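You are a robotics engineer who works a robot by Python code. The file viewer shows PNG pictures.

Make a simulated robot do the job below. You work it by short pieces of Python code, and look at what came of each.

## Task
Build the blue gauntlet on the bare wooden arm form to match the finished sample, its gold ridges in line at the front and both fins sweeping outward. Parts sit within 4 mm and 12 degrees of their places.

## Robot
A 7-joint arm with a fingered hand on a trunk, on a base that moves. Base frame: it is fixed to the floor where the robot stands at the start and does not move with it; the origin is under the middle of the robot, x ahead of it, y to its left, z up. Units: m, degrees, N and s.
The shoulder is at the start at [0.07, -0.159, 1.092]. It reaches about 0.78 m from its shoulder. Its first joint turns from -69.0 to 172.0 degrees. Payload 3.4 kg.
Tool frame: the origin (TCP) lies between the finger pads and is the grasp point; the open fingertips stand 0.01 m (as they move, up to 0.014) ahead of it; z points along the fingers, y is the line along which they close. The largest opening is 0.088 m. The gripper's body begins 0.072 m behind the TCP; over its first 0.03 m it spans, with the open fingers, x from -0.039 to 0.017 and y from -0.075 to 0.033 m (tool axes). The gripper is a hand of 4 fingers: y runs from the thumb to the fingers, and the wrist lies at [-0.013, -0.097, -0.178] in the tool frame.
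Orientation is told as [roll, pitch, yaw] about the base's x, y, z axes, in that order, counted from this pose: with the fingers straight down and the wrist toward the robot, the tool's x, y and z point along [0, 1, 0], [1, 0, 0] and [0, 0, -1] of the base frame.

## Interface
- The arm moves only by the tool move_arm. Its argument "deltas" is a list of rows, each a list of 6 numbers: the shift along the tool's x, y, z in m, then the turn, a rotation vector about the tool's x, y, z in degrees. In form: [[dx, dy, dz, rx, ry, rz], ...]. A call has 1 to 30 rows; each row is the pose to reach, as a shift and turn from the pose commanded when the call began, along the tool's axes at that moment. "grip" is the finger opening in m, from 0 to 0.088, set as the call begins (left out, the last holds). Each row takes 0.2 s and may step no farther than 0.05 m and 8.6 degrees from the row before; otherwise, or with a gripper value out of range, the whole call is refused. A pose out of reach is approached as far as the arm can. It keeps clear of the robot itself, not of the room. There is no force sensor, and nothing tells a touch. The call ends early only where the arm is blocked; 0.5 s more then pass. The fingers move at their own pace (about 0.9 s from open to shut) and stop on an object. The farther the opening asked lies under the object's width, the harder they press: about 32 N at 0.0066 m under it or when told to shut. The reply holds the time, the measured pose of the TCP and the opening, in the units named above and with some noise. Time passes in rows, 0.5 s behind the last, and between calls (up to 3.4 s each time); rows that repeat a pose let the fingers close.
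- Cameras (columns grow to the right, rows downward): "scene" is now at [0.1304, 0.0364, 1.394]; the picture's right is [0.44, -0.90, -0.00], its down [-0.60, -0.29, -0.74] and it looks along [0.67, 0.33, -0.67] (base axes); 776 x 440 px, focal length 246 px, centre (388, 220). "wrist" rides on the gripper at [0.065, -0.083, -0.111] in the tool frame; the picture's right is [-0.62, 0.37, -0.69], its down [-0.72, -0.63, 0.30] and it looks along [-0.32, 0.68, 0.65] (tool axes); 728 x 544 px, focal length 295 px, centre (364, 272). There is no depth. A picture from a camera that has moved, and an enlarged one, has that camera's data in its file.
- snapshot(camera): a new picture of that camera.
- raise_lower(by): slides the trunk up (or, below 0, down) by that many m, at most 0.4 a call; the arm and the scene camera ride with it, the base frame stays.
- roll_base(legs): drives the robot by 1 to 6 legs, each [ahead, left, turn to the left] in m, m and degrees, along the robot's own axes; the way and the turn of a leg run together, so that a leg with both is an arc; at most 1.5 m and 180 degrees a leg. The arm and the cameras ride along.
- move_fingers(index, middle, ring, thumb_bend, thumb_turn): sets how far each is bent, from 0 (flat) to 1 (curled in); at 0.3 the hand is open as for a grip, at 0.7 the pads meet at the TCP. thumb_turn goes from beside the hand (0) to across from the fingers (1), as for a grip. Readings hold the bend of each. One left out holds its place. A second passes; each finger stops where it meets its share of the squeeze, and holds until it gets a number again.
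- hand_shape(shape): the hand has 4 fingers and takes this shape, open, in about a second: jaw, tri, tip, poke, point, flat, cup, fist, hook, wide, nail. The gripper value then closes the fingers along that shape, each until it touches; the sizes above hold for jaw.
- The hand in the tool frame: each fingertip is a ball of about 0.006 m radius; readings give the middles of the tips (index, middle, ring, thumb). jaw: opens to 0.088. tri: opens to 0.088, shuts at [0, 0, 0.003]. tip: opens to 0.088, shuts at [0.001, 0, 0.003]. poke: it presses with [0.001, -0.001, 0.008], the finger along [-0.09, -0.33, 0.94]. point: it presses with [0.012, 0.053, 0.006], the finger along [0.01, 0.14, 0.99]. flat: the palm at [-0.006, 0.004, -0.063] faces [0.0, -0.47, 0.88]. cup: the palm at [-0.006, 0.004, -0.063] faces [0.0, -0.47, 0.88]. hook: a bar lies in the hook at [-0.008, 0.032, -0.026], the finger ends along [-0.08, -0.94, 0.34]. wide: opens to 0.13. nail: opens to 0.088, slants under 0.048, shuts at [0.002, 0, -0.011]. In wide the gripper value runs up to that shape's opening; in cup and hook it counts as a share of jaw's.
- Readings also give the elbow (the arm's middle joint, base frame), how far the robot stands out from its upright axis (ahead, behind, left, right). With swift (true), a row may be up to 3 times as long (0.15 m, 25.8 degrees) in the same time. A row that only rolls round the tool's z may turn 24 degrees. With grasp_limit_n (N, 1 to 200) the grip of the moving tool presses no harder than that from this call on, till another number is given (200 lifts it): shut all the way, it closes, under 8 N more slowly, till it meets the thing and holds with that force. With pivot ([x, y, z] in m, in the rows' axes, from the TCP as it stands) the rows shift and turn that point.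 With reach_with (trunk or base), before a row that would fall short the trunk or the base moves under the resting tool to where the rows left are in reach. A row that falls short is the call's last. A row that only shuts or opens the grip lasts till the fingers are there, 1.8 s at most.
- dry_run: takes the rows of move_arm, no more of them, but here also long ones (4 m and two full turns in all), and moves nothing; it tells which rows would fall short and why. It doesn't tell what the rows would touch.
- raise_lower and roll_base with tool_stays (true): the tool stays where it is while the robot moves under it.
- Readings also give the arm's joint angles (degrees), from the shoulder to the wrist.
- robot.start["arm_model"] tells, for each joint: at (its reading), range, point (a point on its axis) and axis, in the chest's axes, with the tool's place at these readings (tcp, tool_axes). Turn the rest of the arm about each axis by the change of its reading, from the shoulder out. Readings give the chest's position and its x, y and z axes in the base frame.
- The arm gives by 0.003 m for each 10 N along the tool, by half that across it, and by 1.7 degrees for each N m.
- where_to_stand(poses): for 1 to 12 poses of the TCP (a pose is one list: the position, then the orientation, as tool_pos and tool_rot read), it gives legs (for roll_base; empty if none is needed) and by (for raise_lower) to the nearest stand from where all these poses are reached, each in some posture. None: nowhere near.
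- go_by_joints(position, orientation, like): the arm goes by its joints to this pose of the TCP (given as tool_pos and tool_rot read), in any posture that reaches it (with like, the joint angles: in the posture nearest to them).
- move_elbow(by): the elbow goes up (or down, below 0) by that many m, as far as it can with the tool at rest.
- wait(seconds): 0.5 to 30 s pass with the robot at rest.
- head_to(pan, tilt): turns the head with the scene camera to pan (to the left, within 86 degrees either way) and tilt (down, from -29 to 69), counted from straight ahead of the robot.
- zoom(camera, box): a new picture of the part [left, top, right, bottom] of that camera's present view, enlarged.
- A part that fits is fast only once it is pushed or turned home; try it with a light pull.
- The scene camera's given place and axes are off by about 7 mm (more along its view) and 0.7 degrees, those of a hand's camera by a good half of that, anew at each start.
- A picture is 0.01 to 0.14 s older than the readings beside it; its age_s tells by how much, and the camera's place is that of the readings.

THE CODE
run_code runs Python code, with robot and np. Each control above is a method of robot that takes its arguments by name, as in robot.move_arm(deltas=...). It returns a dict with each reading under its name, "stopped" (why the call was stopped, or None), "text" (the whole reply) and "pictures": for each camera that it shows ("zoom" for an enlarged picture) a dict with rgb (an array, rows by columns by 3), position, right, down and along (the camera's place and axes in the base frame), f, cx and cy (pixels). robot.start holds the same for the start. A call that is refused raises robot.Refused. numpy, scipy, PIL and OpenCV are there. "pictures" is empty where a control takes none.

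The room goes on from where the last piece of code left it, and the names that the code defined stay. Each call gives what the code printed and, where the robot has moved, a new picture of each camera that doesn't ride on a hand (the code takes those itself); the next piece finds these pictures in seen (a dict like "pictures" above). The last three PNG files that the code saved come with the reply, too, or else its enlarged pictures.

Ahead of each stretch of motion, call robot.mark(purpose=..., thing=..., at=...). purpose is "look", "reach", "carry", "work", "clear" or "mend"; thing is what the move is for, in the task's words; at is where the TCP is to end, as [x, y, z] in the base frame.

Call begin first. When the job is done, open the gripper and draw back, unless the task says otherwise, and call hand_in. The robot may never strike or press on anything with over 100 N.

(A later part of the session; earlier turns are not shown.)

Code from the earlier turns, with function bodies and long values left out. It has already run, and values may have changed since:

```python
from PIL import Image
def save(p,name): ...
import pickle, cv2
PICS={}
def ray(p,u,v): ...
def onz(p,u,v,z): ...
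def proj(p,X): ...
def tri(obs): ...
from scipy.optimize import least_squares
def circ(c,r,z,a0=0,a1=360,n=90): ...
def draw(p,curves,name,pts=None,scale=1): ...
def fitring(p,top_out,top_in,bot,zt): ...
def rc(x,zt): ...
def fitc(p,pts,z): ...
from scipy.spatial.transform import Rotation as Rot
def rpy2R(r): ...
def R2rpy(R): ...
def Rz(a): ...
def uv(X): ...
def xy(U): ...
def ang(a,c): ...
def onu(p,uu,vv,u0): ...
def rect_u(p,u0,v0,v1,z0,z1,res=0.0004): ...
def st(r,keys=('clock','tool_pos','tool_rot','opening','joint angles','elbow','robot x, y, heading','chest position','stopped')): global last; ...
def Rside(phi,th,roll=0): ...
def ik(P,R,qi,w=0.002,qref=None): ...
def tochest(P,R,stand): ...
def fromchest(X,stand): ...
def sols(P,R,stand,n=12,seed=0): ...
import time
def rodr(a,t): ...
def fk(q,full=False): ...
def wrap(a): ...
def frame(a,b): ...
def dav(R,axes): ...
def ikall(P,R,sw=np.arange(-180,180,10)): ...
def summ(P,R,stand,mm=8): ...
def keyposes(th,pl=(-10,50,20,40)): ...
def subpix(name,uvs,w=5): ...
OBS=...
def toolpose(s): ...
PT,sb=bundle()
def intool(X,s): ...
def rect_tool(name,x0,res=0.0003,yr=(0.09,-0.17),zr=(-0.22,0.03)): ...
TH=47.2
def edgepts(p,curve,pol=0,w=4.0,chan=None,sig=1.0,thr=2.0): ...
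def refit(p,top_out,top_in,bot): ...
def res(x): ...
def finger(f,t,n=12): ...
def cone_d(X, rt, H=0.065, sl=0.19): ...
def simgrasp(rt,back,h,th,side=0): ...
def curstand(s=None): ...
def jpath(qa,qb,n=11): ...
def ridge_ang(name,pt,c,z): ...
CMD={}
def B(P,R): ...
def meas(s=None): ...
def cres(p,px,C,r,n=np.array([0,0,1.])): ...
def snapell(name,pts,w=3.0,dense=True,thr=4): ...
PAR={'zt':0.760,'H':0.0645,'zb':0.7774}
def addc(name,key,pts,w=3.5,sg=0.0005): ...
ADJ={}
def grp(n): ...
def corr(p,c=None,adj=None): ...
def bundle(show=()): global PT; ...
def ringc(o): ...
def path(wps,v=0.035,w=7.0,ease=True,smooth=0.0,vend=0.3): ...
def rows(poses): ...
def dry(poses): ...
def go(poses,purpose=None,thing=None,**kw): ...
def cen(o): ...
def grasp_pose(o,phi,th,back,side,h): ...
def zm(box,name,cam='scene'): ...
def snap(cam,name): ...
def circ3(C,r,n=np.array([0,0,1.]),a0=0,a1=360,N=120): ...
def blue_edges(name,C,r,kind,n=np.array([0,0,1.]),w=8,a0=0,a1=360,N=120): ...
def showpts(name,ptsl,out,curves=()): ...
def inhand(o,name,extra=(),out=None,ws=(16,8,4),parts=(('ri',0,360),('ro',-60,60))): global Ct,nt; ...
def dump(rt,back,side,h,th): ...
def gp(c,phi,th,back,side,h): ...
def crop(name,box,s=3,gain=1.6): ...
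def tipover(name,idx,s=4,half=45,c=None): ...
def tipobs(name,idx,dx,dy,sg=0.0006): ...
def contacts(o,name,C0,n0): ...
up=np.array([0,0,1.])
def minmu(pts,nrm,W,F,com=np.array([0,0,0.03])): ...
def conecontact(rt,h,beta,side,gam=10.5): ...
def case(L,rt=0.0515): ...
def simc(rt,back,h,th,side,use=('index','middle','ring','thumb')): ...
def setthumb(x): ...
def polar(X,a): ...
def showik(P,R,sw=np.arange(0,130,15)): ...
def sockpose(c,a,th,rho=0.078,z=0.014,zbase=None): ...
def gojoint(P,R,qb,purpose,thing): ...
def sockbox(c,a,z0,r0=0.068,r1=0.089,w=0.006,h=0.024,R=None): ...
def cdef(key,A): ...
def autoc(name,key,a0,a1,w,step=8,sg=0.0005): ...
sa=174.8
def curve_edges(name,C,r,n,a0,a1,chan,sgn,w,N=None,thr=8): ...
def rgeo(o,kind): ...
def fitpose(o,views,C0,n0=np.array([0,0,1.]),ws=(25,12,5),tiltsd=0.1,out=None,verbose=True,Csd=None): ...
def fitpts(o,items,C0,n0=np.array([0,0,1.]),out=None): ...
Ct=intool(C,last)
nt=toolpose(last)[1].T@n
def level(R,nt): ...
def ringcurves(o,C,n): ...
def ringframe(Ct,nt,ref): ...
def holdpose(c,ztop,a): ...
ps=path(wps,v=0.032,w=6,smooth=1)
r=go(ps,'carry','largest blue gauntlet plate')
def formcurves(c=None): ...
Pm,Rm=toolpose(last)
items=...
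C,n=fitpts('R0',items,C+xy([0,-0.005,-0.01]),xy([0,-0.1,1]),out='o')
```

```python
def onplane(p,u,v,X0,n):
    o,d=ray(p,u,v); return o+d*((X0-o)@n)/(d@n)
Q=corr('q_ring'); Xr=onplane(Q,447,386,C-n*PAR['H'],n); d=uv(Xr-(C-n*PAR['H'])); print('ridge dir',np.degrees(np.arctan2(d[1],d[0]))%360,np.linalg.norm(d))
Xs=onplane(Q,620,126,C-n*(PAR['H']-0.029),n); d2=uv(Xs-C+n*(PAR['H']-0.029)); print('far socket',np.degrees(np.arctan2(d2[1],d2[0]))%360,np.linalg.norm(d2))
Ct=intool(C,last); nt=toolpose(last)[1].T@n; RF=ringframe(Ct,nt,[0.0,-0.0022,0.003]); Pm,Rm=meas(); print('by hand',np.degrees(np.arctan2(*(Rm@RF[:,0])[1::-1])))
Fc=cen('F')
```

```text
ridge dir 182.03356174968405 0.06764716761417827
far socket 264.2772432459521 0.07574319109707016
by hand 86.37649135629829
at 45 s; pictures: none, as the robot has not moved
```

```python
zstep=PAR['zb']+PAR['Fz1']
wps=[holdpose(Fc,1.06,90),holdpose(Fc,zstep+0.016,90)]
ps=path(wps,v=0.028,w=3,smooth=1); dry(ps)
r=go(ps,'carry','largest blue gauntlet plate'); print(r['fingertips'])
zm([260,280,560,544],'w24z',cam='wrist'); zm([380,200,460,265],'r_ring')
Pm,Rm=toolpose(last); C=Pm+Rm@Ct; n=Rm@nt
draw(corr('w24z'),ringcurves('R0',C,n)+formcurves(),'o1'); draw(corr('r_ring'),ringcurves('R0',C,n)+formcurves(),'o2')
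```

```text
9 rows: every row is in reach
fingertips at the last pose, as now bent (base frame): [[0.541, 0.275, 0.861], [0.55, 0.267, 0.868], [0.529, 0.268, 0.925], [0.532, 0.257, 0.864]]
clock: 47.5; opening: 0.0054; joint angles: [121.0, 25.5, 39.9, 107.6, -122.3, -65.0, 78.4]; stopped: None
at [ 0.5615 -0.2156  0.867 ] err mm [-0.5 -0.5  0.3] deg [-0.05 -0.16 -0.05] elbow [ 0.32 -0.33  1.2 ]
[[0.0072, 0.0073, 0.0025], [-0.0068, 0.0075, 0.0036], [-0.0203, -0.0044, -0.0548], [0.0013, -0.0119, 0.0027]]
at 48 s; pictures: scene, r_ring.png, o1.png, o2.png
```

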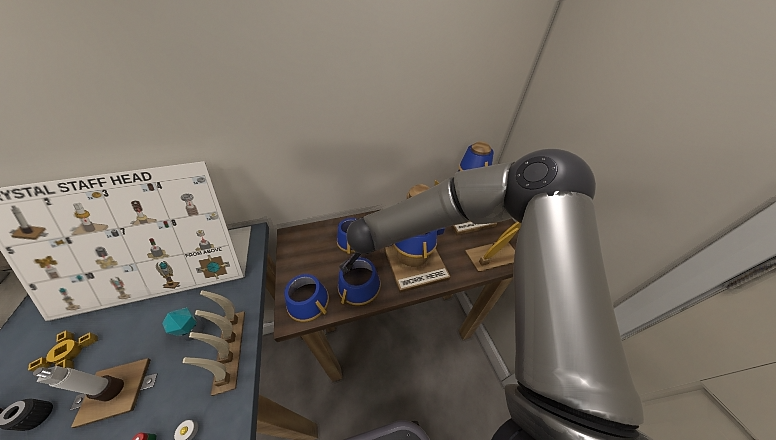

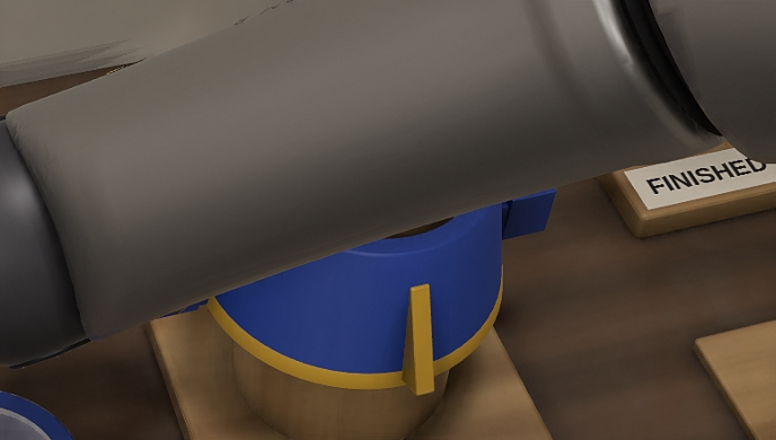

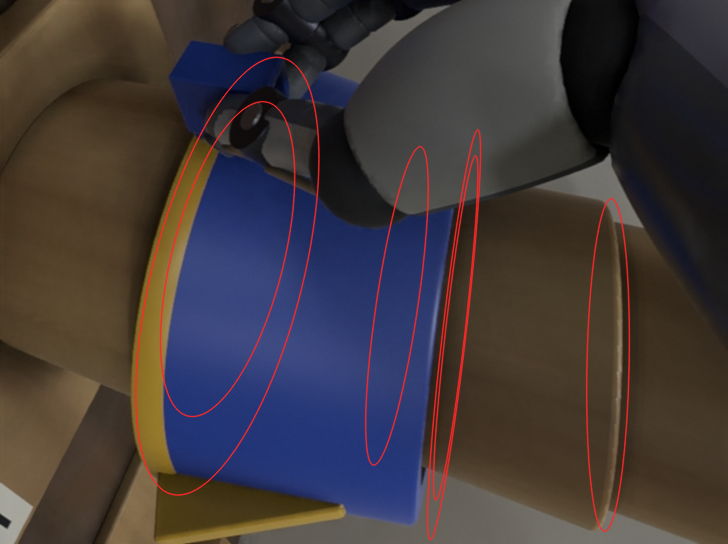

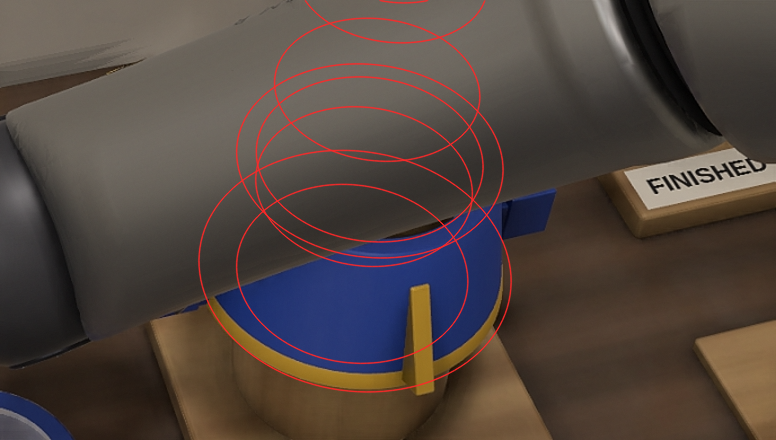

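```python
Cq=xy([*cen('Q0')[:2],PAR['zt']])
pts={'w19z':[(245,152),(222,195),(203,250),(195,320),(201,385),(218,430)],'w5z':[(400,418),(450,398),(495,365),(520,332)],'w18z':[(92,420),(110,448),(128,462)]}
it=[(corr('w19z'),snapell('w19z',pts['w19z']),Cq),(corr('w5z'),snapell('w5z',pts['w5z']),xy([*cen('R0')[:2],PAR['zt']])),(corr('k_sock'),snapell('k_sock',[(100,50),(150,115),(220,160),(300,178)]),Cq),(corr('k_sock'),snapell('k_sock',[(440,170),(540,135),(630,75),(700,8)]),Cq)]
s=least_squares(lambda x:np.concatenate([cres(p,q,c+[0,0,x[1]],x[0]) for p,q,c in it])/0.0003,[0.063,0.007],loss='soft_l1',x_scale=0.01); print('gold top r,z',s.x,np.abs(s.fun).max())
it=[(corr('w19z'),snapell('w19z',[(222,148),(195,195),(176,260),(169,330),(176,390),(195,432)]),Cq),(corr('k_sock'),snapell('k_sock',[(110,100),(160,155),(220,191),(300,209)]),Cq),(corr('k_sock'),snapell('k_sock',[(450,200),(550,165),(650,103),(730,25)]),Cq)]
s=least_squares(lambda x:np.concatenate([cres(p,q,c+[0,0,x[1]],x[0]) for p,q,c in it])/0.0003,[0.063,0.001],loss='soft_l1',x_scale=0.01); print('gold bottom r,z',s.x,np.abs(s.fun).max())
def crop2(name,box,s=4,gain=1.5):
    im=crop(name,box,s,gain)
    for x in range((box[0]//10+1)*10,box[2],10): cv2.putText(im,str(x),((x-box[0])*s-10,10),0,0.33,(0,255,0)); im[12:18,(x-box[0])*s]=(0,255,0)
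    for y in range((box[1]//10+1)*10,box[3],10): cv2.putText(im,str(y),(0,(y-box[1])*s+4),0,0.33,(0,255,0)); im[(y-box[1])*s,22:30]=(0,255,0)
    return im
Image.fromarray(np.vstack([crop2('w19z',(190,430,390,520),5),crop2('l_hand',(310,210,410,290),10)])).save('o1.png')
save(PICS['w24z'],'w24z.png')
```

```text
gold top r,z [0.06237678 0.00783566] 1.4170245236557504
gold bottom r,z [ 0.06387478 -0.00019874] 1.1618655438180383
at 48 s; pictures: o1.png, w24z.png
```

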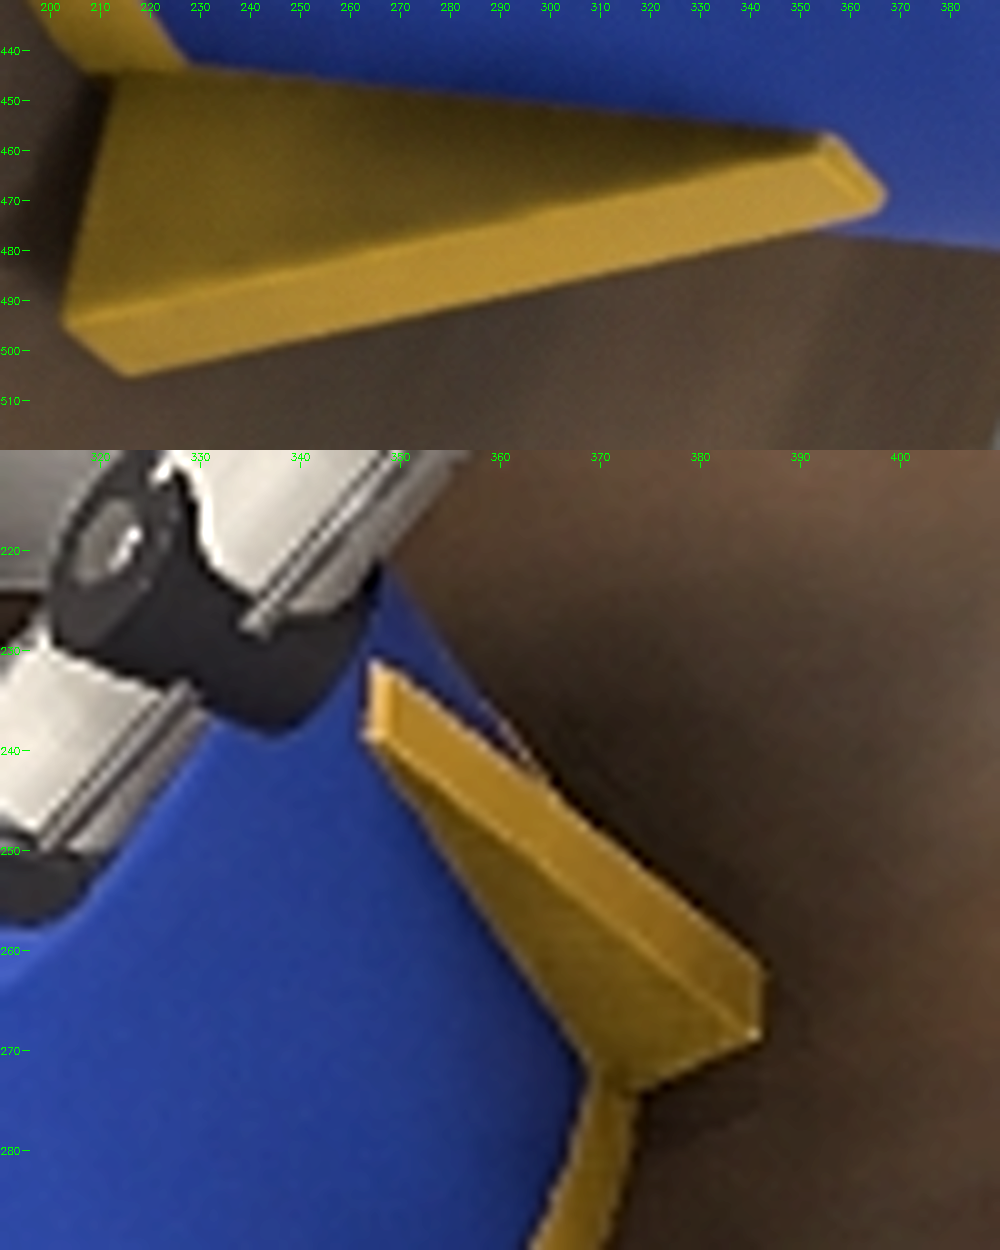

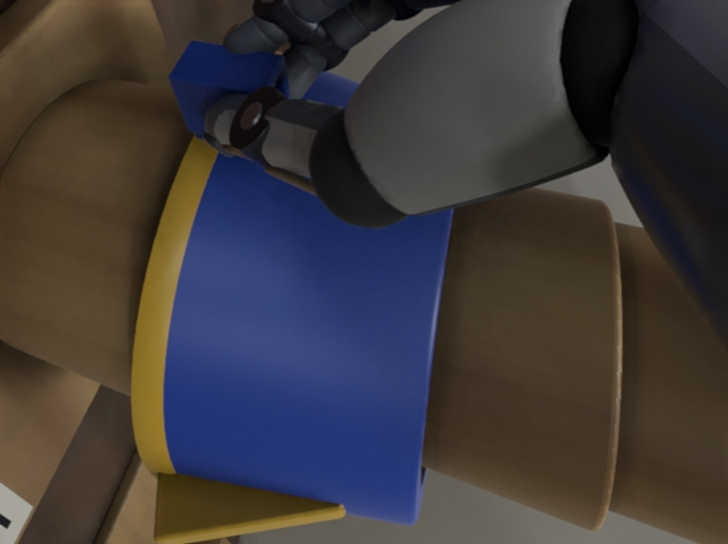

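```python
for k in ('w5z','w7z','w13z','w19z','w21z','w22z','w23z','w24z'):
    p=PICS[k]; Pm,Rm=toolpose(p['state']); Rc=np.stack([p['right'],p['down'],p['along']],1)
    print(k,(Rm.T@(p['position']-Pm)*1000).round(1),Rot.from_matrix(Rm.T@Rc).as_rotvec(degrees=True).round(2),(ADJ.get(grp(k),np.zeros(6))*1000).round(1))
Mq=Rz(-(sa+90))
for nm,a,b in (('top near',(355,459),(347,238.5)),('top far',(367,469),(348,231)),('bot near',(202.5,495),(385.7,268.5)),('bot far',(216,505),(386.5,262))):
    X,e=tri([(corr('w19z'),*a),(corr('l_hand'),*b)]); print(nm,(Mq@uv(X-Cq)).round(4),np.round(e,4))
```

```text
w5z [  64.3  -83.8 -112. ] [-44.9   43.66 128.44] [-0.5  0.2 -0.  -0.7 -1.2  0.1]
w7z [  64.2  -83.3 -110.6] [-44.94  43.63 128.36] [0. 0. 0. 0. 0. 0.]
w13z [  64.1  -85.1 -110.6] [-44.9   43.9  128.37] [0. 0. 0. 0. 0. 0.]
w19z [  67.   -83.8 -110.6] [-45.    43.82 128.41] [ 0.3  0.4  0.  -0.5  1.  -0.6]
w21z [  65.3  -82.2 -109.8] [-45.1   43.75 128.39] [0. 0. 0. 0. 0. 0.]
w22z [  66.9  -82.6 -110.8] [-44.92  43.85 128.38] [0. 0. 0. 0. 0. 0.]
w23z [  66.5  -85.5 -110.3] [-45.15  43.83 128.47] [-0.   0.1 -0.1 -1.1 -0.8  0. ]
w24z [  67.   -84.7 -110.4] [-44.88  43.73 128.55] [0. 0. 0. 0. 0. 0.]
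top near [ 0.0555 -0.0061  0.0497] [0.0001 0.0001]
top far [0.0556 0.0012 0.0498] [0.0005 0.0005]
bot near [ 0.0759 -0.008   0.011 ] [0.0002 0.0002]
bot far [ 0.0764 -0.0023  0.012 ] [0.0005 0.0005]
at 48 s; pictures: none, as the robot has not moved
```

```python
def pres(p,pts,C,r,n):
    q=proj(p,circ3(C,r,n,N=361)); d=np.linalg.norm(pts[:,None]-q[None],axis=2); k=np.clip(d.argmin(1),1,359); t=q[k+1]-q[k-1]; t/=np.linalg.norm(t,axis=1)[:,None]; e=pts-q[k]
    return (e[:,0]*t[:,1]-e[:,1]*t[:,0])*((C-p['position'])@p['along'])/p['f']
def silres(p,pts,C,n,r0,slope):
    """ray distance from a cone with radius r0 at C, growing by slope downward"""
    d=p['along']+np.outer((pts[:,0]-p['cx'])/p['f'],p['right'])+np.outer((pts[:,1]-p['cy'])/p['f'],p['down']); d/=np.linalg.norm(d,axis=1)[:,None]
    o=p['position']-C; oz=o@n; dz=d@n; op=o-oz*n; dp=d-np.outer(dz,n); a=np.linalg.norm(dp,axis=1); t0=-(dp@op)/a**2; m=np.linalg.norm(op+t0[:,None]*dp,axis=1); k=slope*dz/a
    return m*np.sqrt(1-k*k)+slope*(oz+t0*dz)-r0
def ringgeo(o,kind):
    H=PAR['H']; return {'ri':(PAR[o+'ri'],0),'ro':(PAR[o+'ro'],0),'rb':(PAR[o+'ro']+0.0126,H),'rg':(PAR[o+'ro']+0.0111,H-0.0078)}[kind]
def relfit(o,items,C0,n0,out='o'):
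    """items: (picture, kind, pixels); kind: ring circle, 'sil', ('F',ri,zi) or ('Fs',ri)"""
    names=list(dict.fromkeys(i[0] for i in items)); Fb=np.array([PAR['Fx'],PAR['Fy'],PAR['zb']])
    def unpack(x):
        nn=np.array([x[3],x[4],1.]); return x[:3],nn/np.linalg.norm(nn),{nm:corr(nm,adj=x[5+6*i:11+6*i]) for i,nm in enumerate(names)}
    def res(x):
        C,n,P=unpack(x); R=[]
        for nm,k,q in items:
            q=np.array(q,float); p=P[nm]
            if not len(q): continue
            if k=='sil': e=silres(p,q,C,n,PAR[o+'ro']+0.0002,0.182)
            elif isinstance(k,str): r,dz=ringgeo(o,k); e=pres(p,q,C-n*dz,r,n)
            elif k[0]=='F': e=pres(p,q,Fb+[0,0,0 if k[2] is None else PAR['Fz%d'%k[2]]],PAR['Fr%d'%k[1]],up)
            elif k[0]=='Fs': e=silres(p,q,Fb,up,PAR['Fr%d'%k[1]],0)
            elif k[0]=='P': e=((proj(p,PT[k[1]])-q)*np.linalg.norm(PT[k[1]]-p['position'])/p['f']).ravel()
            R.append(e/(0.0003*np.sqrt(max(1,len(e)/5))))
        R.append((x[5:].reshape(-1,6)/[.001,.001,.001,.0015,.0015,.0015]).ravel()); R.append((x[3:5]-n0[:2]/n0[2])/0.1); return np.concatenate(R)
    s=least_squares(res,np.r_[C0,n0[:2]/n0[2],np.zeros(6*len(names))],loss='soft_l1',x_scale=0.01,method='trf',jac='3-point',diff_step=None,max_nfev=60); C,n,P=unpack(s.x)
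    cov=np.linalg.inv(s.jac.T@s.jac); M=Rz(-TH); sd=np.sqrt(np.diag(M@cov[:3,:3]@M.T))
    print(o,'top',uv(C).round(4),'off form mm',(uv(C-Fb)*1000).round(1),'sd',(sd*1000).round(1),'tilt',np.degrees(uv(n)[:2]).round(1),'rms',np.sqrt(np.mean(s.fun**2)).round(2),'max',np.abs(s.fun).max().round(1))
    for i,nm in enumerate(names):
        ADJ[grp(nm)]=s.x[5+6*i:11+6*i]
        if out: showpts(nm,[np.array(q,float).reshape(-1,2) for a,k,q in items if a==nm],out+str(i),[circ3(C-n*ringgeo(o,k)[1],ringgeo(o,k)[0],n) for k in ('ri','ro','rb','rg')]+formcurves())
    return C,n
def S(nm,k,pts,w=3): return (nm,k,snapell(nm,pts,w,thr=2.5))
zm([380,235,460,295],'r_base')
items=[S('w24z','rb',[(192,140),(168,195),(146,270),(134,340),(132,410),(143,460)]),S('w24z','rg',[(217,158),(196,215),(176,290),(165,360),(164,420),(173,468)]),
 S('w24z','ro',[(452,215),(443,280),(433,350),(425,430),(421,490)]),S('w24z','sil',[(355,514),(380,518),(405,521)]),S('w24z','sil',[(332,73),(345,78),(357,83)]),
 S('w24z',('Fs',2),[(440,471),(500,493),(580,522)]),S('w24z',('Fs',2),[(545,190),(570,194),(595,199)]),S('w24z',('Fs',3),[(620,514),(660,528),(700,541)]),S('w24z',('Fs',0),[(20,349),(70,370),(120,391)]),
 S('w24z',('F',0,None),[(5,170),(30,125),(65,93),(100,79)]),S('w24z',('F',2,2),[(614,220),(621,300),(622,380),(617,450),(608,505)]),
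 S('r_ring','rg',[(218,300),(250,337),(300,364),(360,374),(400,371)]),S('r_ring','rg',[(436,362),(470,340),(495,305)]),S('r_ring','rb',[(212,316),(245,353),(300,381),(360,390),(400,387)]),S('r_ring','sil',[(501,212),(502,235),(502,258)]),
 S('r_ring','ri',[(390,238),(420,234),(450,219)])]
```

```text
at 48 s; pictures: r_base.png
```

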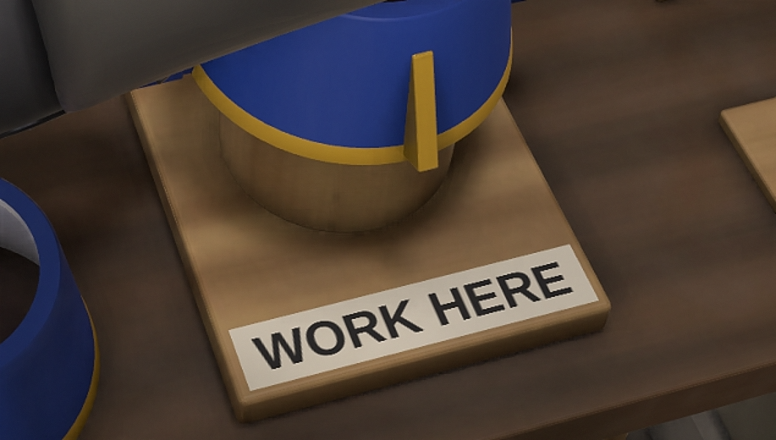

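```python
def relfit(o,items,C0,n0,out='o',show=None):
    names=list(dict.fromkeys(i[0] for i in items)); gs=list(dict.fromkeys(grp(n_) for n_ in names)); gi={nm:gs.index(grp(nm)) for nm in names}; Fb=np.array([PAR['Fx'],PAR['Fy'],PAR['zb']])
    def unpack(x):
        nn=np.array([x[3],x[4],1.]); return x[:3],nn/np.linalg.norm(nn),{nm:corr(nm,adj=x[5+6*gi[nm]:11+6*gi[nm]]) for nm in names}
    def res(x):
        C,n,P=unpack(x); R=[]
        for nm,k,q in items:
            q=np.array(q,float).reshape(-1,2); p=P[nm]
            if not len(q): continue
            if k=='sil': e=silres(p,q,C,n,PAR[o+'ro']+0.0002,0.182)
            elif isinstance(k,str): r,dz=ringgeo(o,k); e=pres(p,q,C-n*dz,r,n)
            elif k[0]=='F': e=pres(p,q,Fb+[0,0,0 if k[2] is None else PAR['Fz%d'%k[2]]],PAR['Fr%d'%k[1]],up)
            elif k[0]=='Fs': e=silres(p,q,Fb,up,PAR['Fr%d'%k[1]],0)
            elif k[0]=='P': e=((proj(p,PT[k[1]])-q)*np.linalg.norm(PT[k[1]]-p['position'])/p['f']).ravel()*0.7
            R.append(e/(0.0003*np.sqrt(max(1,len(e)/5))))
        R.append((x[5:].reshape(-1,6)/[.001,.001,.001,.0015,.0015,.0015]).ravel()); R.append((x[3:5]-n0[:2]/n0[2])/0.1); return np.concatenate(R)
    s=least_squares(res,np.r_[C0,n0[:2]/n0[2],np.zeros(6*len(gs))],loss='soft_l1',x_scale=0.01,max_nfev=60); C,n,P=unpack(s.x)
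    cov=np.linalg.inv(s.jac.T@s.jac); M=Rz(-TH); sd=np.sqrt(np.diag(M@cov[:3,:3]@M.T))
    print(o,'top',uv(C).round(4),'off form mm',(uv(C-Fb)*1000).round(1),'sd',(sd*1000).round(1),'tilt',np.degrees(uv(n)[:2]).round(1),'rms',np.sqrt(np.mean(s.fun**2)).round(2),'max',np.abs(s.fun).max().round(1))
    for i,g in enumerate(gs): ADJ[g]=s.x[5+6*i:11+6*i]
    for i,nm in enumerate(show or names):
        if out: showpts(nm,[np.array(q,float).reshape(-1,2) for a,k,q in items if a==nm],out+str(i),[circ3(C-n*ringgeo(o,k)[1],ringgeo(o,k)[0],n) for k in ('ri','ro','rb','rg')]+formcurves())
    return C,n
def label(nm,keys=('wTL','wBL','wTR','wBR')):
    out=[]
    for k in keys:
        q=proj(corr(nm),PT[k])[0]; g=cv2.cvtColor(PICS[nm]['rgb'],cv2.COLOR_RGB2GRAY).astype(np.float32)
        c=cv2.cornerSubPix(g,np.array([q],np.float32).reshape(1,1,2),(7,7),(-1,-1),(3,40,0.001)).reshape(2); print(k,q.round(1),c.round(1)); out.append((nm,('P',k),[c]))
    return out
items+=label('r_base')+[S('r_base',('F',0,None),[(228,170),(255,203),(300,226),(350,232),(400,222),(435,195)])]
C,n=relfit('R0',items,C,n,show=['w24z','r_ring'])
```

```text
wTL [228.8 329.1] [227.8 330.2]
wBL [250.8 391.1] [250.  390.7]
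wTR [571.2 243.5] [569.3 243.6]
wBR [599.3 299.7] [603.3 294.7]
R0 top [ 0.5614 -0.2974  0.9093] off form mm [  1.5  -0.5 131.5] sd [0.2 0.3 0.3] tilt [ 0.  -1.9] rms 0.6 max 4.7
at 48 s; pictures: o0.png, o1.png
```

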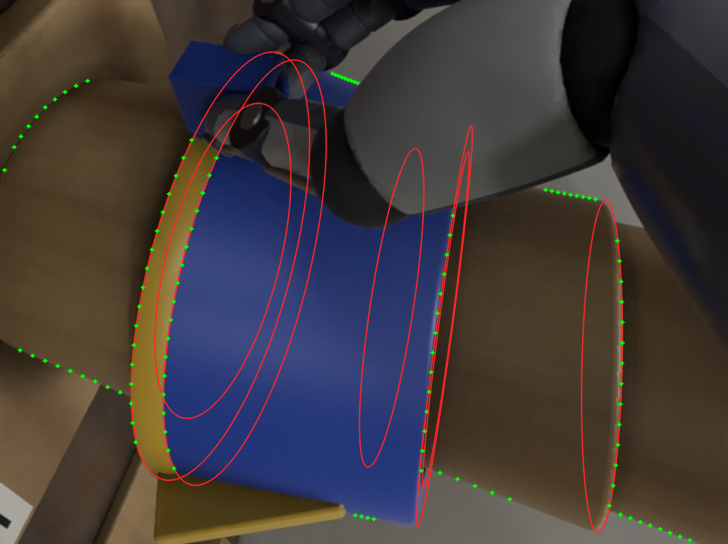

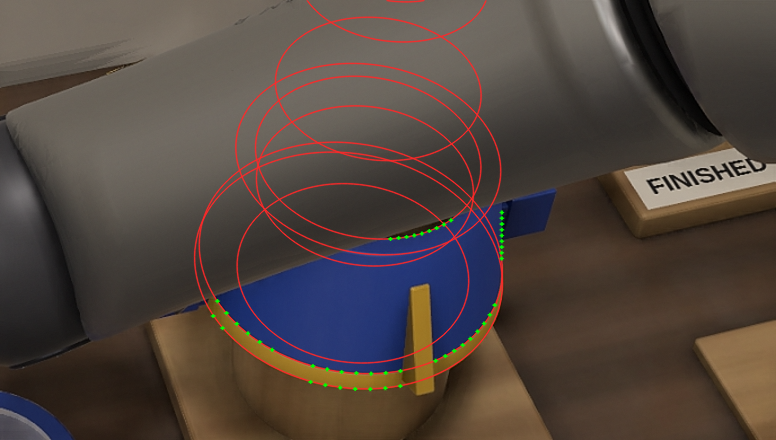

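```python
def corrected(C,n,target,turn=0):
    """commanded pose that puts the measured ring (base frame) level with its top centre at target (table frame)"""
    Cu=uv(C); nu=uv(n); ax=np.cross(nu,up); Rr=Rz(turn)@Rot.from_rotvec(ax).as_matrix()
    return np.array(target)+Rr@(CMD['P']-Cu),Rr@CMD['R']
zb=PAR['zb']
wps=[corrected(C,n,[Fc[0],Fc[1]+0.0003,zb+0.126]),corrected(C,n,[Fc[0],Fc[1]+0.0003,zb+0.106])]
ps=path(wps,v=0.006,w=1.5,ease=False); print(len(ps))
r=go(ps,'carry','largest blue gauntlet plate'); print(r['fingertips'])
zm([260,280,560,544],'w25z',cam='wrist'); zm([380,225,460,290],'s_ring')
```

```text
5
clock: 48.9; opening: 0.0054; joint angles: [117.3, 22.9, 38.2, 106.1, -125.1, -65.4, 81.6]; stopped: None
at [ 0.5603 -0.2148  0.8399] err mm [-0.2  1.   1.3] deg [ 0.02  0.1  -0.09] elbow [ 0.33 -0.32  1.19]
[[0.0072, 0.0073, 0.0025], [-0.0068, 0.0075, 0.0036], [-0.0203, -0.0044, -0.0548], [0.0013, -0.0119, 0.0027]]
at 49 s; pictures: scene, w25z.png, s_ring.png
```

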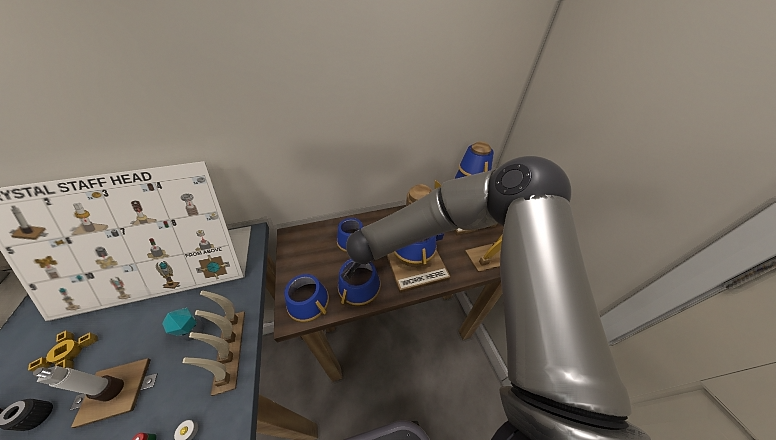

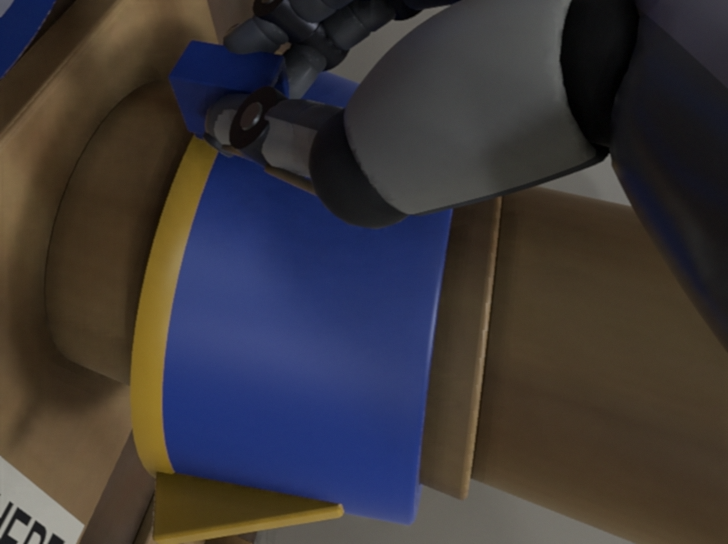

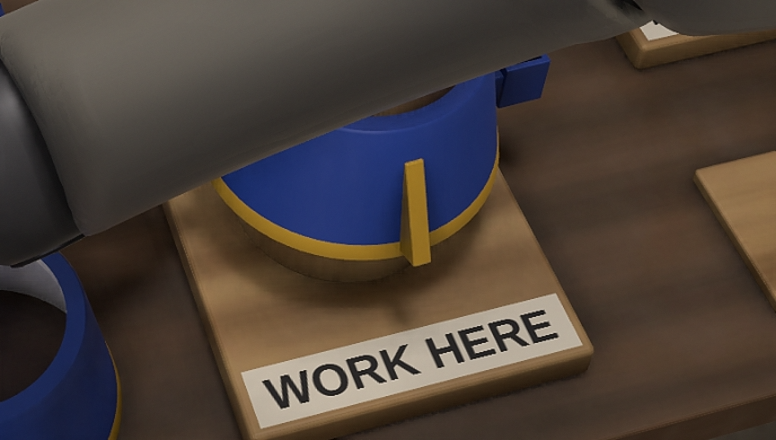

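```python
def ridge_dir(nm,px,r,c=None):
    """direction of the point where the pixel's ray first meets a cylinder of radius r about the form (or c)"""
    o,d=ray(corr(nm),*px); o=uv(o); d=uv(d); c=Fc if c is None else c; e=o[:2]-c[:2]; A=d[:2]@d[:2]; Bq=e@d[:2]; t=(-Bq-np.sqrt(Bq*Bq-A*(e@e-r*r)))/A; X=o+t*d
    return round(ang(X,c),1),round(X[2]-PAR['zb'],4)
print(ridge_dir('s_ring',(413.5,160),0.0555),ridge_dir('s_ring',(421.5,264),0.076),ridge_dir('r_ring',(420,286),0.0555),ridge_dir('r_ring',(426,393),0.076))
print('label dir',np.degrees(np.arctan2(*uv(PT['wBL']+PT['wTL']-PT['wBR']-PT['wTR'])[1::-1]))+90)
```

```text
(np.float64(181.8), np.float64(0.0915)) (np.float64(181.4), np.float64(0.0506)) (np.float64(180.8), np.float64(0.1179)) (np.float64(179.9), np.float64(0.0782))
label dir 179.59761819895004
at 49 s; pictures: none, as the robot has not moved
```

```python
Cn=xy([Fc[0],Fc[1],zb+0.1065])
ps=path([corrected(Cn,up,[Fc[0],Fc[1],zb+0.0655],turn=-1.5)],v=0.014,w=2); print(len(ps))
r=go(ps,'carry','largest blue gauntlet plate'); print(r['fingertips'])
zm([260,280,560,544],'w26z',cam='wrist')
r=go([(CMD['P'],CMD['R'])],'clear','largest blue gauntlet plate',grip=0.04)
zm([260,280,560,544],'w27z',cam='wrist'); zm([380,225,460,290],'t_ring')
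```

```text
5
clock: 50.3; opening: 0.0055; joint angles: [110.3, 20.5, 37.6, 101.6, -129.0, -65.7, 85.9]; stopped: None
at [ 0.5608 -0.2156  0.7985] err mm [-1.8  0.2  0.9] deg [-0.27 -0.21  0.01] elbow [ 0.35 -0.31  1.16]
[[0.0072, 0.0073, 0.0025], [-0.0087, 0.0072, 0.0028], [-0.0203, -0.0044, -0.0548], [-0.0002, -0.0109, 0.0022]]
clock: 51.8; opening: 0.0395; joint angles: [110.2, 20.5, 37.5, 101.6, -129.1, -65.5, 85.9]; stopped: None
at [ 0.562  -0.2164  0.7976] err mm [-0.7 -0.6  0. ] deg [-0.07 -0.1   0.11] elbow [ 0.34 -0.31  1.16]
at 52 s; pictures: scene, w26z.png, w27z.png, t_ring.png
```

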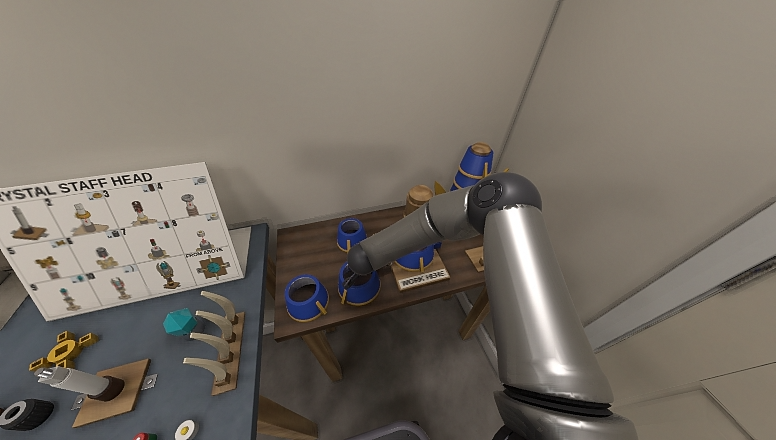

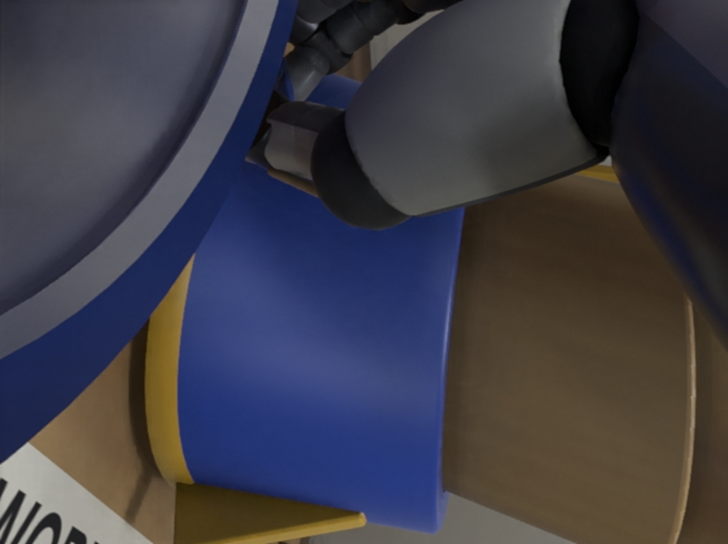

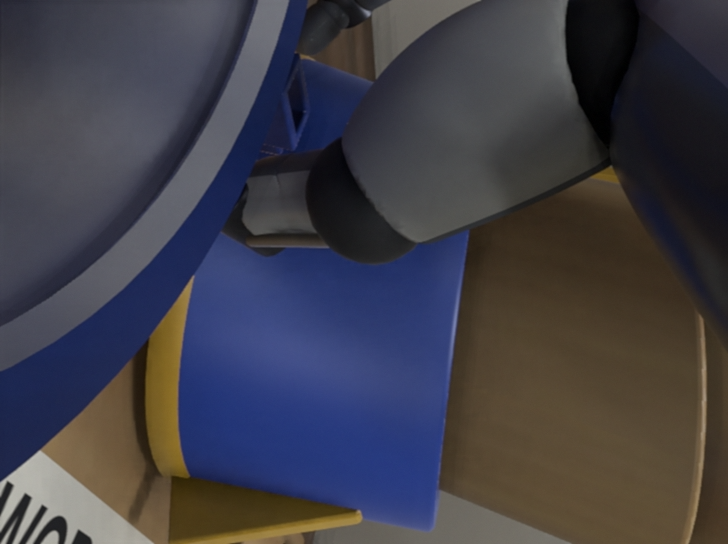

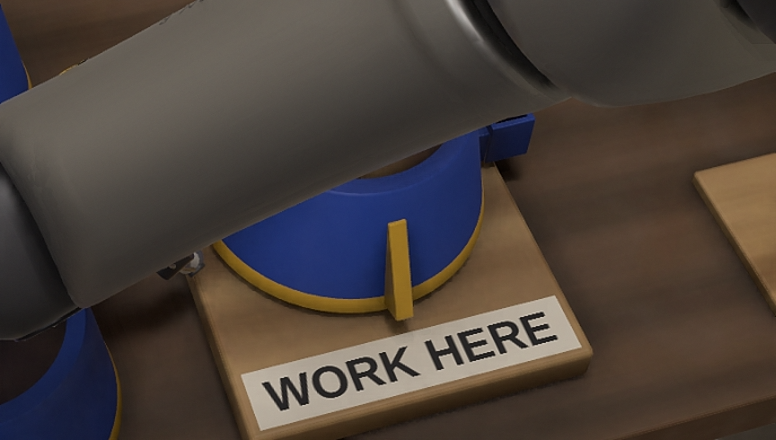

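```python
print(ridge_dir('t_ring',(396.5,221),0.0555),ridge_dir('t_ring',(404,319),0.076))
stand=curstand(); print(stand)
for th in (18,25):
  for zc in (1.09,1.0):
    sd=(*stand[:3],zc); print('th',th,'z',zc)
    for ph in (-18,):
        for nm,(P,R) in (('pick',gp(cen('Rb'),ph,th,0.012,0,0.048)),('top',gp(Fc,ph+51.4,th,0.012,0,0.325)),('place',gp(Fc,ph+51.4,th,0.012,0,0.122))): print(' ',nm,summ(P,R,sd,4))
for tx in (0,-0.006,-0.0116):
    setthumb(tx)
    for th in (18,25):
        for back in (0.008,0.011,0.014,0.017):
            o=[]
            for side in (0,0.002):
                P,N,ts=simc(0.0466,back,0.048,th,side); o.append((round(float(minmu(P,N,1.5,32)),2),ts,P[:,2].round(3).tolist()))
            print(tx,th,back,o[0],o[1][0])
```

```text
(np.float64(179.1), np.float64(0.0545)) (np.float64(179.2), np.float64(0.014))
(np.float64(0.021194808439424218), np.float64(-0.05983042783748176), np.float64(-1.4261630386611728), np.float64(1.0882))
th 18 z 1.09
  pick  | q6+ sw [45] best 45 [ 93. -12.  37.  91.  67. 109.  63.] m6 | q6- sw [45] best 45 [  93.  -12.   37.   91. -113. -109. -117.] m6
  top  | q6+ sw [-15, 90] best 90 [141.  86.  46. 132.  28.  51. -28.] m12 | q6- sw [-15, 90] best 90 [ 141.   86.   46.  132. -152.  -51.  152.] m12
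  place  | q6+ sw [-30, -15, 0, 15, 30, 45, 60, 75] best -15 [121.   3. -17. 122. -11.  78.  92.] m22 | q6- sw [30, 45, 60, 75] best 60 [ 115.   69.   26.  122.  154.  -56. -153.] m10
th 18 z 1.0
  pick  | q6+ sw [30] best 30 [116. -15.  38. 103.  82. 102.  62.] m8 | q6- sw [30] best 30 [ 116.  -15.   38.  103.  -98. -102. -118.] m8
  top  | q6+ sw [90, 105] best 105 [ 76.  80. 132. 126.  47.  63. -48.] m15 | q6- sw [90, 105] best 105 [  76.   80.  132.  126. -133.  -63.  132.] m15
  place  | q6+ sw [-30, -15, 0, 15, 30, 45, 60, 75] best -15 [139.  -2. -21. 130. -16.  68.  96.] m14
th 25 z 1.09
  pick  | q6+ sw [45] best 45 [ 97. -10.  39.  93.  70. 105.  58.] m10 | q6- sw [45] best 45 [  97.  -10.   39.   93. -110. -105. -122.] m10
  top  | q6+ sw [-15, 90] best 90 [138.  84.  53. 130.  38.  55. -37.] m14 | q6- sw [-15, 90] best 90 [ 138.   84.   53.  130. -142.  -55.  143.] m14
  place  | q6+ sw [-30, -15, 0, 15, 30, 45, 60, 75] best -15 [125.   1. -17. 123. -11.  70.  89.] m21
th 25 z 1.0
  pick  | q6+ sw [30, 45] best 30 [119. -13.  39. 104.  85.  98.  55.] m10 | q6- sw [30, 45] best 30 [ 119.  -13.   39.  104.  -95.  -98. -125.] m10
  top  | q6+ sw [90, 105] best 105 [ 90.  78. 121. 123.  53.  69. -54.] m21 | q6- sw [90, 105] best 105 [  90.   78.  121.  123. -127.  -69.  126.] m21
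  place  | q6+ sw [-30, -15, 0, 15, 30, 45, 60, 75, 90] best -15 [143.  -3. -21. 130. -17.  58.  94.] m14
0 18 0.008 (0.64, [0.24, 0.24, 0.3, 0.38], [0.058, 0.04, 0.026, 0.054]) 0.61
0 18 0.011 (0.58, [0.2, 0.22, 0.26, 0.26], [0.054, 0.039, 0.026, 0.052]) 0.53
0 18 0.014 (0.54, [0.16, 0.18, 0.2, 0.16], [0.053, 0.039, 0.026, 0.05]) 0.5
0 18 0.017 (0.52, [0.12, 0.14, 0.14, 0.1], [0.052, 0.038, 0.026, 0.048]) 0.5
0 25 0.008 (0.65, [0.24, 0.24, 0.26, 0.38], [0.06, 0.04, 0.027, 0.056]) 0.61
0 25 0.011 (0.58, [0.2, 0.2, 0.2, 0.26], [0.055, 0.039, 0.027, 0.054]) 0.53
0 25 0.014 (0.55, [0.16, 0.16, 0.14, 0.16], [0.053, 0.039, 0.027, 0.051]) 0.51
0 25 0.017 (0.53, [0.14, 0.12, 0.08, 0.1], [0.052, 0.039, 0.027, 0.049]) 0.49
-0.006 18 0.008 (0.6, [0.24, 0.24, 0.3, 0.38], [0.058, 0.04, 0.026, 0.049]) 0.57
-0.006 18 0.011 (0.54, [0.2, 0.22, 0.26, 0.26], [0.054, 0.039, 0.026, 0.047]) 0.49
-0.006 18 0.014 (0.5, [0.16, 0.18, 0.2, 0.18], [0.053, 0.039, 0.026, 0.045]) 0.46
-0.006 18 0.017 (0.48, [0.12, 0.14, 0.14, 0.12], [0.052, 0.038, 0.026, 0.042]) 0.46
-0.006 25 0.008 (0.64, [0.24, 0.24, 0.26, 0.36], [0.06, 0.04, 0.027, 0.053]) 0.56
-0.006 25 0.011 (0.53, [0.2, 0.2, 0.2, 0.24], [0.055, 0.039, 0.027, 0.048]) 0.48
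-0.006 25 0.014 (0.49, [0.16, 0.16, 0.14, 0.16], [0.053, 0.039, 0.027, 0.045]) 0.46
-0.006 25 0.017 (0.48, [0.14, 0.12, 0.08, 0.1], [0.052, 0.039, 0.027, 0.042]) 0.48
-0.0116 18 0.008 (0.6, [0.24, 0.24, 0.3, 0.4], [0.058, 0.04, 0.026, 0.045]) 0.55
-0.0116 18 0.011 (0.51, [0.2, 0.22, 0.26, 0.28], [0.054, 0.039, 0.026, 0.042]) 0.46
-0.0116 18 0.014 (0.47, [0.16, 0.18, 0.2, 0.18], [0.053, 0.039, 0.026, 0.039]) 0.45
-0.0116 18 0.017 (0.47, [0.12, 0.14, 0.14, 0.12], [0.052, 0.038, 0.026, 0.037]) 0.48
-0.0116 25 0.008 (0.61, [0.24, 0.24, 0.26, 0.34], [0.06, 0.04, 0.027, 0.048]) 0.53
-0.0116 25 0.011 (0.51, [0.2, 0.2, 0.2, 0.24], [0.055, 0.039, 0.027, 0.044]) 0.44
-0.0116 25 0.014 (0.47, [0.16, 0.16, 0.14, 0.16], [0.053, 0.039, 0.027, 0.04]) 0.46
-0.0116 25 0.017 (0.49, [0.14, 0.12, 0.08, 0.1], [0.052, 0.039, 0.027, 0.037]) 0.5
at 52 s; pictures: none, as the robot has not moved
```

```python
SW=np.arange(-30,136,7.5)
def margins(P,R,sd,br=1):
    m=np.full(len(SW),-9.); Q=[None]*len(SW)
    for s,q,mm,e in ikall(*tochest(P,R,sd),sw=SW):
        i=int(np.argmin(abs(SW-s)))
        if q[5]*br>0 and q[0]>20 and mm>m[i]: m[i]=mm; Q[i]=q
    return m,Q
def pathmargin(poses,sd,br=1,ret=False):
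    M=[margins(P,R,sd,br) for P,R in poses]; best=M[0][0].copy(); bk=[]
    for k in range(1,len(M)):
        nb=np.full(len(SW),-9.); b=np.zeros(len(SW),int)
        for j in range(len(SW)):
            if M[k][1][j] is None: continue
            for i in range(max(0,j-2),min(len(SW),j+3)):
                if M[k-1][1][i] is not None and np.abs(M[k][1][j]-M[k-1][1][i]).max()<45 and min(best[i],M[k][0][j])>nb[j]: nb[j]=min(best[i],M[k][0][j]); b[j]=i
        best=nb; bk.append(b)
    j=int(np.argmax(best)); seq=[j]
    for b in bk[::-1]: seq.append(b[seq[-1]])
    seq=seq[::-1]
    return (best.max(),[(SW[j],M[k][1][j]) for k,j in enumerate(seq)]) if ret else best.max()
def transfer(o,ph,d,th,hp):
    c=cen(o); L=[]
    for f,g,h in ((0,0,0.048),(0.05,0.1,0.13),(0.2,0.3,0.22),(0.5,0.65,0.31),(1,1,0.325),(1,1,0.26),(1,1,0.19),(1,1,hp)):
        if h>=hp or f<1: L.append(gp(c+(Fc-c)*f,ph+d*g,th,0.014,0,h))
    return L
t=time.time()
for du,dv in ((0,0),(-0.07,0),(-0.07,0.05),(-0.12,0)):
    for zc in (1.0,1.09,1.18):
        sd=(stand[0]+du,stand[1]+dv,stand[2],zc)
        print(du,dv,zc,'Rb',[round(pathmargin(transfer('Rb',ph,51.4,24,0.122),sd)) for ph in (-15,)],'Ra',[round(pathmargin(transfer('Ra',ph,-41.2,24,0.175),sd)) for ph in (41,60)],'R3',[round(pathmargin(transfer('R3',ph,21,28,0.228),sd)) for ph in (-5,15)])
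print(time.time()-t)
```

```text
0 0 1.0 Rb [1] Ra [11, 6] R3 [12, 15]
0 0 1.09 Rb [1] Ra [10, 4] R3 [10, 14]
0 0 1.18 Rb [5] Ra [11, 4] R3 [11, 14]
-0.07 0 1.0 Rb [16] Ra [25, 21] R3 [25, 31]
-0.07 0 1.09 Rb [15] Ra [25, 20] R3 [15, 30]
-0.07 0 1.18 Rb [15] Ra [26, 20] R3 [-9, 23]
-0.07 0.05 1.0 Rb [17] Ra [20, 18] R3 [30, 35]
-0.07 0.05 1.09 Rb [19] Ra [20, 18] R3 [28, 34]
-0.07 0.05 1.18 Rb [18] Ra [22, 19] R3 [-9, 33]
-0.12 0 1.0 Rb [16] Ra [34, 33] R3 [-9, 33]
-0.12 0 1.09 Rb [17] Ra [37, 32] R3 [-9, 22]
-0.12 0 1.18 Rb [14] Ra [34, 32] R3 [-9, -9]
6.931679010391235
at 52 s; pictures: none, as the robot has not moved
```

```python
zt_=CMD['R'][:,2]
ps=path([(CMD['P']-zt_*0.05,CMD['R']),(CMD['P']-zt_*0.08+[0,0.0,0.07],CMD['R'])],v=0.035,smooth=1); dry(ps)
r=go(ps,'clear','largest blue gauntlet plate')
zm([380,180,480,295],'u_r0')
stand=curstand(); sd=(stand[0]-0.075,stand[1]+0.015,stand[2],stand[3])
L=transfer('Rb',-15,51.4,24,0.122); m,seq=pathmargin(L,sd,ret=True); print(m)
for s_,q in seq: print(s_,q.round(0))
qc=np.array(last['joint angles'])
def jpath2(qa,qb,sd,n=11):
    for t in np.linspace(0,1,n):
        q=qa+(qb-qa)*t; P,R,pts,_=fk(q,True); H=[P+R@np.array(x) for x in ([0,0.075,-0.01],[0,-0.075,-0.01],[0.08,-0.09,-0.12])]
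        print(round(t,1),'tcp',fromchest(P,sd).round(3),'fing',fromchest(H[0],sd).round(2),'thumb',fromchest(H[1],sd).round(2),'cam',fromchest(H[2],sd).round(2),'wrist',fromchest(pts[5],sd).round(2))
Ppre,Rpre=gp(cen('Rb'),-15,24,0.06,0,0.15)
mm,Q=margins(Ppre,Rpre,sd); print(mm.round(0)); qb=Q[int(np.argmax(mm))]; print(qc,qb.round(0)); jpath2(qc,qb,sd)
```

```text
7 rows: every row is in reach
fingertips at the last pose, as now bent (base frame): [[0.522, 0.316, 0.929], [0.531, 0.308, 0.937], [0.499, 0.293, 0.987], [0.492, 0.272, 0.933]]
clock: 53.7; opening: 0.0404; joint angles: [126.6, 20.7, 47.5, 105.2, -110.3, -72.7, 71.8]; stopped: None
at [ 0.5608 -0.174   0.935 ] err mm [ 0.1 -0.2 -0.6] deg [-0.07 -0.1   0.11] elbow [ 0.31 -0.3   1.23]
15.57349000451238
45.0 [94. -6. 39. 82. 60. 99. 46.]
30.0 [115.  -6.  34.  98.  69.  91.  46.]
37.5 [128.  12.  39. 114.  56.  89.  34.]
52.5 [143.  41.  38. 123.  39.  70.   8.]
67.5 [152.  63.  26. 111.  36.  33. -21.]
52.5 [149.  54.  13. 113.   8.  31.  13.]
37.5 [138.  44.   7. 110. -13.  39.  42.]
22.5 [125.  33.   3. 105. -20.  49.  60.]
[-9. -9. -9. -9. -9. -3.  3.  8. 12. 13.  7.  2. -3. -9. -9. -9. -9. -9.
 -9. -9. -9. -9. -9.]
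[ 126.6   20.7   47.5  105.2 -110.3  -72.7   71.8] [115.  -6.  43. 103.  75. 102.  50.]
0.0 tcp [ 0.485 -0.157  0.938] fing [ 0.56 -0.15  0.95] thumb [ 0.41 -0.15  0.95] cam [ 0.39 -0.03  1.  ] wrist [ 0.38 -0.08  1.09]
0.1 tcp [ 0.439 -0.082  0.888] fing [ 0.51 -0.07  0.88] thumb [ 0.37 -0.09  0.91] cam [0.36 0.01 1.01] wrist [ 0.38 -0.06  1.08]
0.2 tcp [ 0.397 -0.001  0.874] fing [0.47 0.01 0.86] thumb [ 0.33 -0.02  0.91] cam [0.35 0.05 1.03] wrist [ 0.38 -0.05  1.07]
0.3 tcp [0.378 0.073 0.888] fing [0.45 0.09 0.87] thumb [0.32 0.05 0.93] cam [0.35 0.07 1.06] wrist [ 0.37 -0.04  1.06]
0.4 tcp [0.389 0.128 0.917] fing [0.46 0.13 0.89] thumb [0.33 0.11 0.95] cam [0.37 0.07 1.08] wrist [ 0.37 -0.03  1.04]
0.5 tcp [0.427 0.152 0.944] fing [0.5  0.14 0.92] thumb [0.36 0.14 0.98] cam [0.39 0.07 1.09] wrist [ 0.36 -0.02  1.03]
0.6 tcp [0.475 0.14  0.955] fing [0.54 0.11 0.93] thumb [0.41 0.15 0.99] cam [0.41 0.06 1.09] wrist [ 0.35 -0.01  1.02]
0.7 tcp [0.515 0.096 0.947] fing [0.56 0.05 0.92] thumb [0.45 0.13 0.98] cam [0.42 0.04 1.08] wrist [0.34 0.   1.01]
0.8 tcp [0.527 0.029 0.929] fing [ 0.55 -0.04  0.9 ] thumb [0.49 0.08 0.96] cam [0.42 0.02 1.06] wrist [0.34 0.01 0.99]
0.9 tcp [ 0.505 -0.044  0.912] fing [ 0.5  -0.12  0.9 ] thumb [0.49 0.03 0.93] cam [0.41 0.01 1.05] wrist [0.33 0.02 0.98]
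1.0 tcp [ 0.454 -0.107  0.91 ] fing [ 0.43 -0.18  0.91] thumb [ 0.46 -0.03  0.91] cam [0.4  0.   1.03] wrist [0.32 0.03 0.97]
at 54 s; pictures: scene, u_r0.png
```

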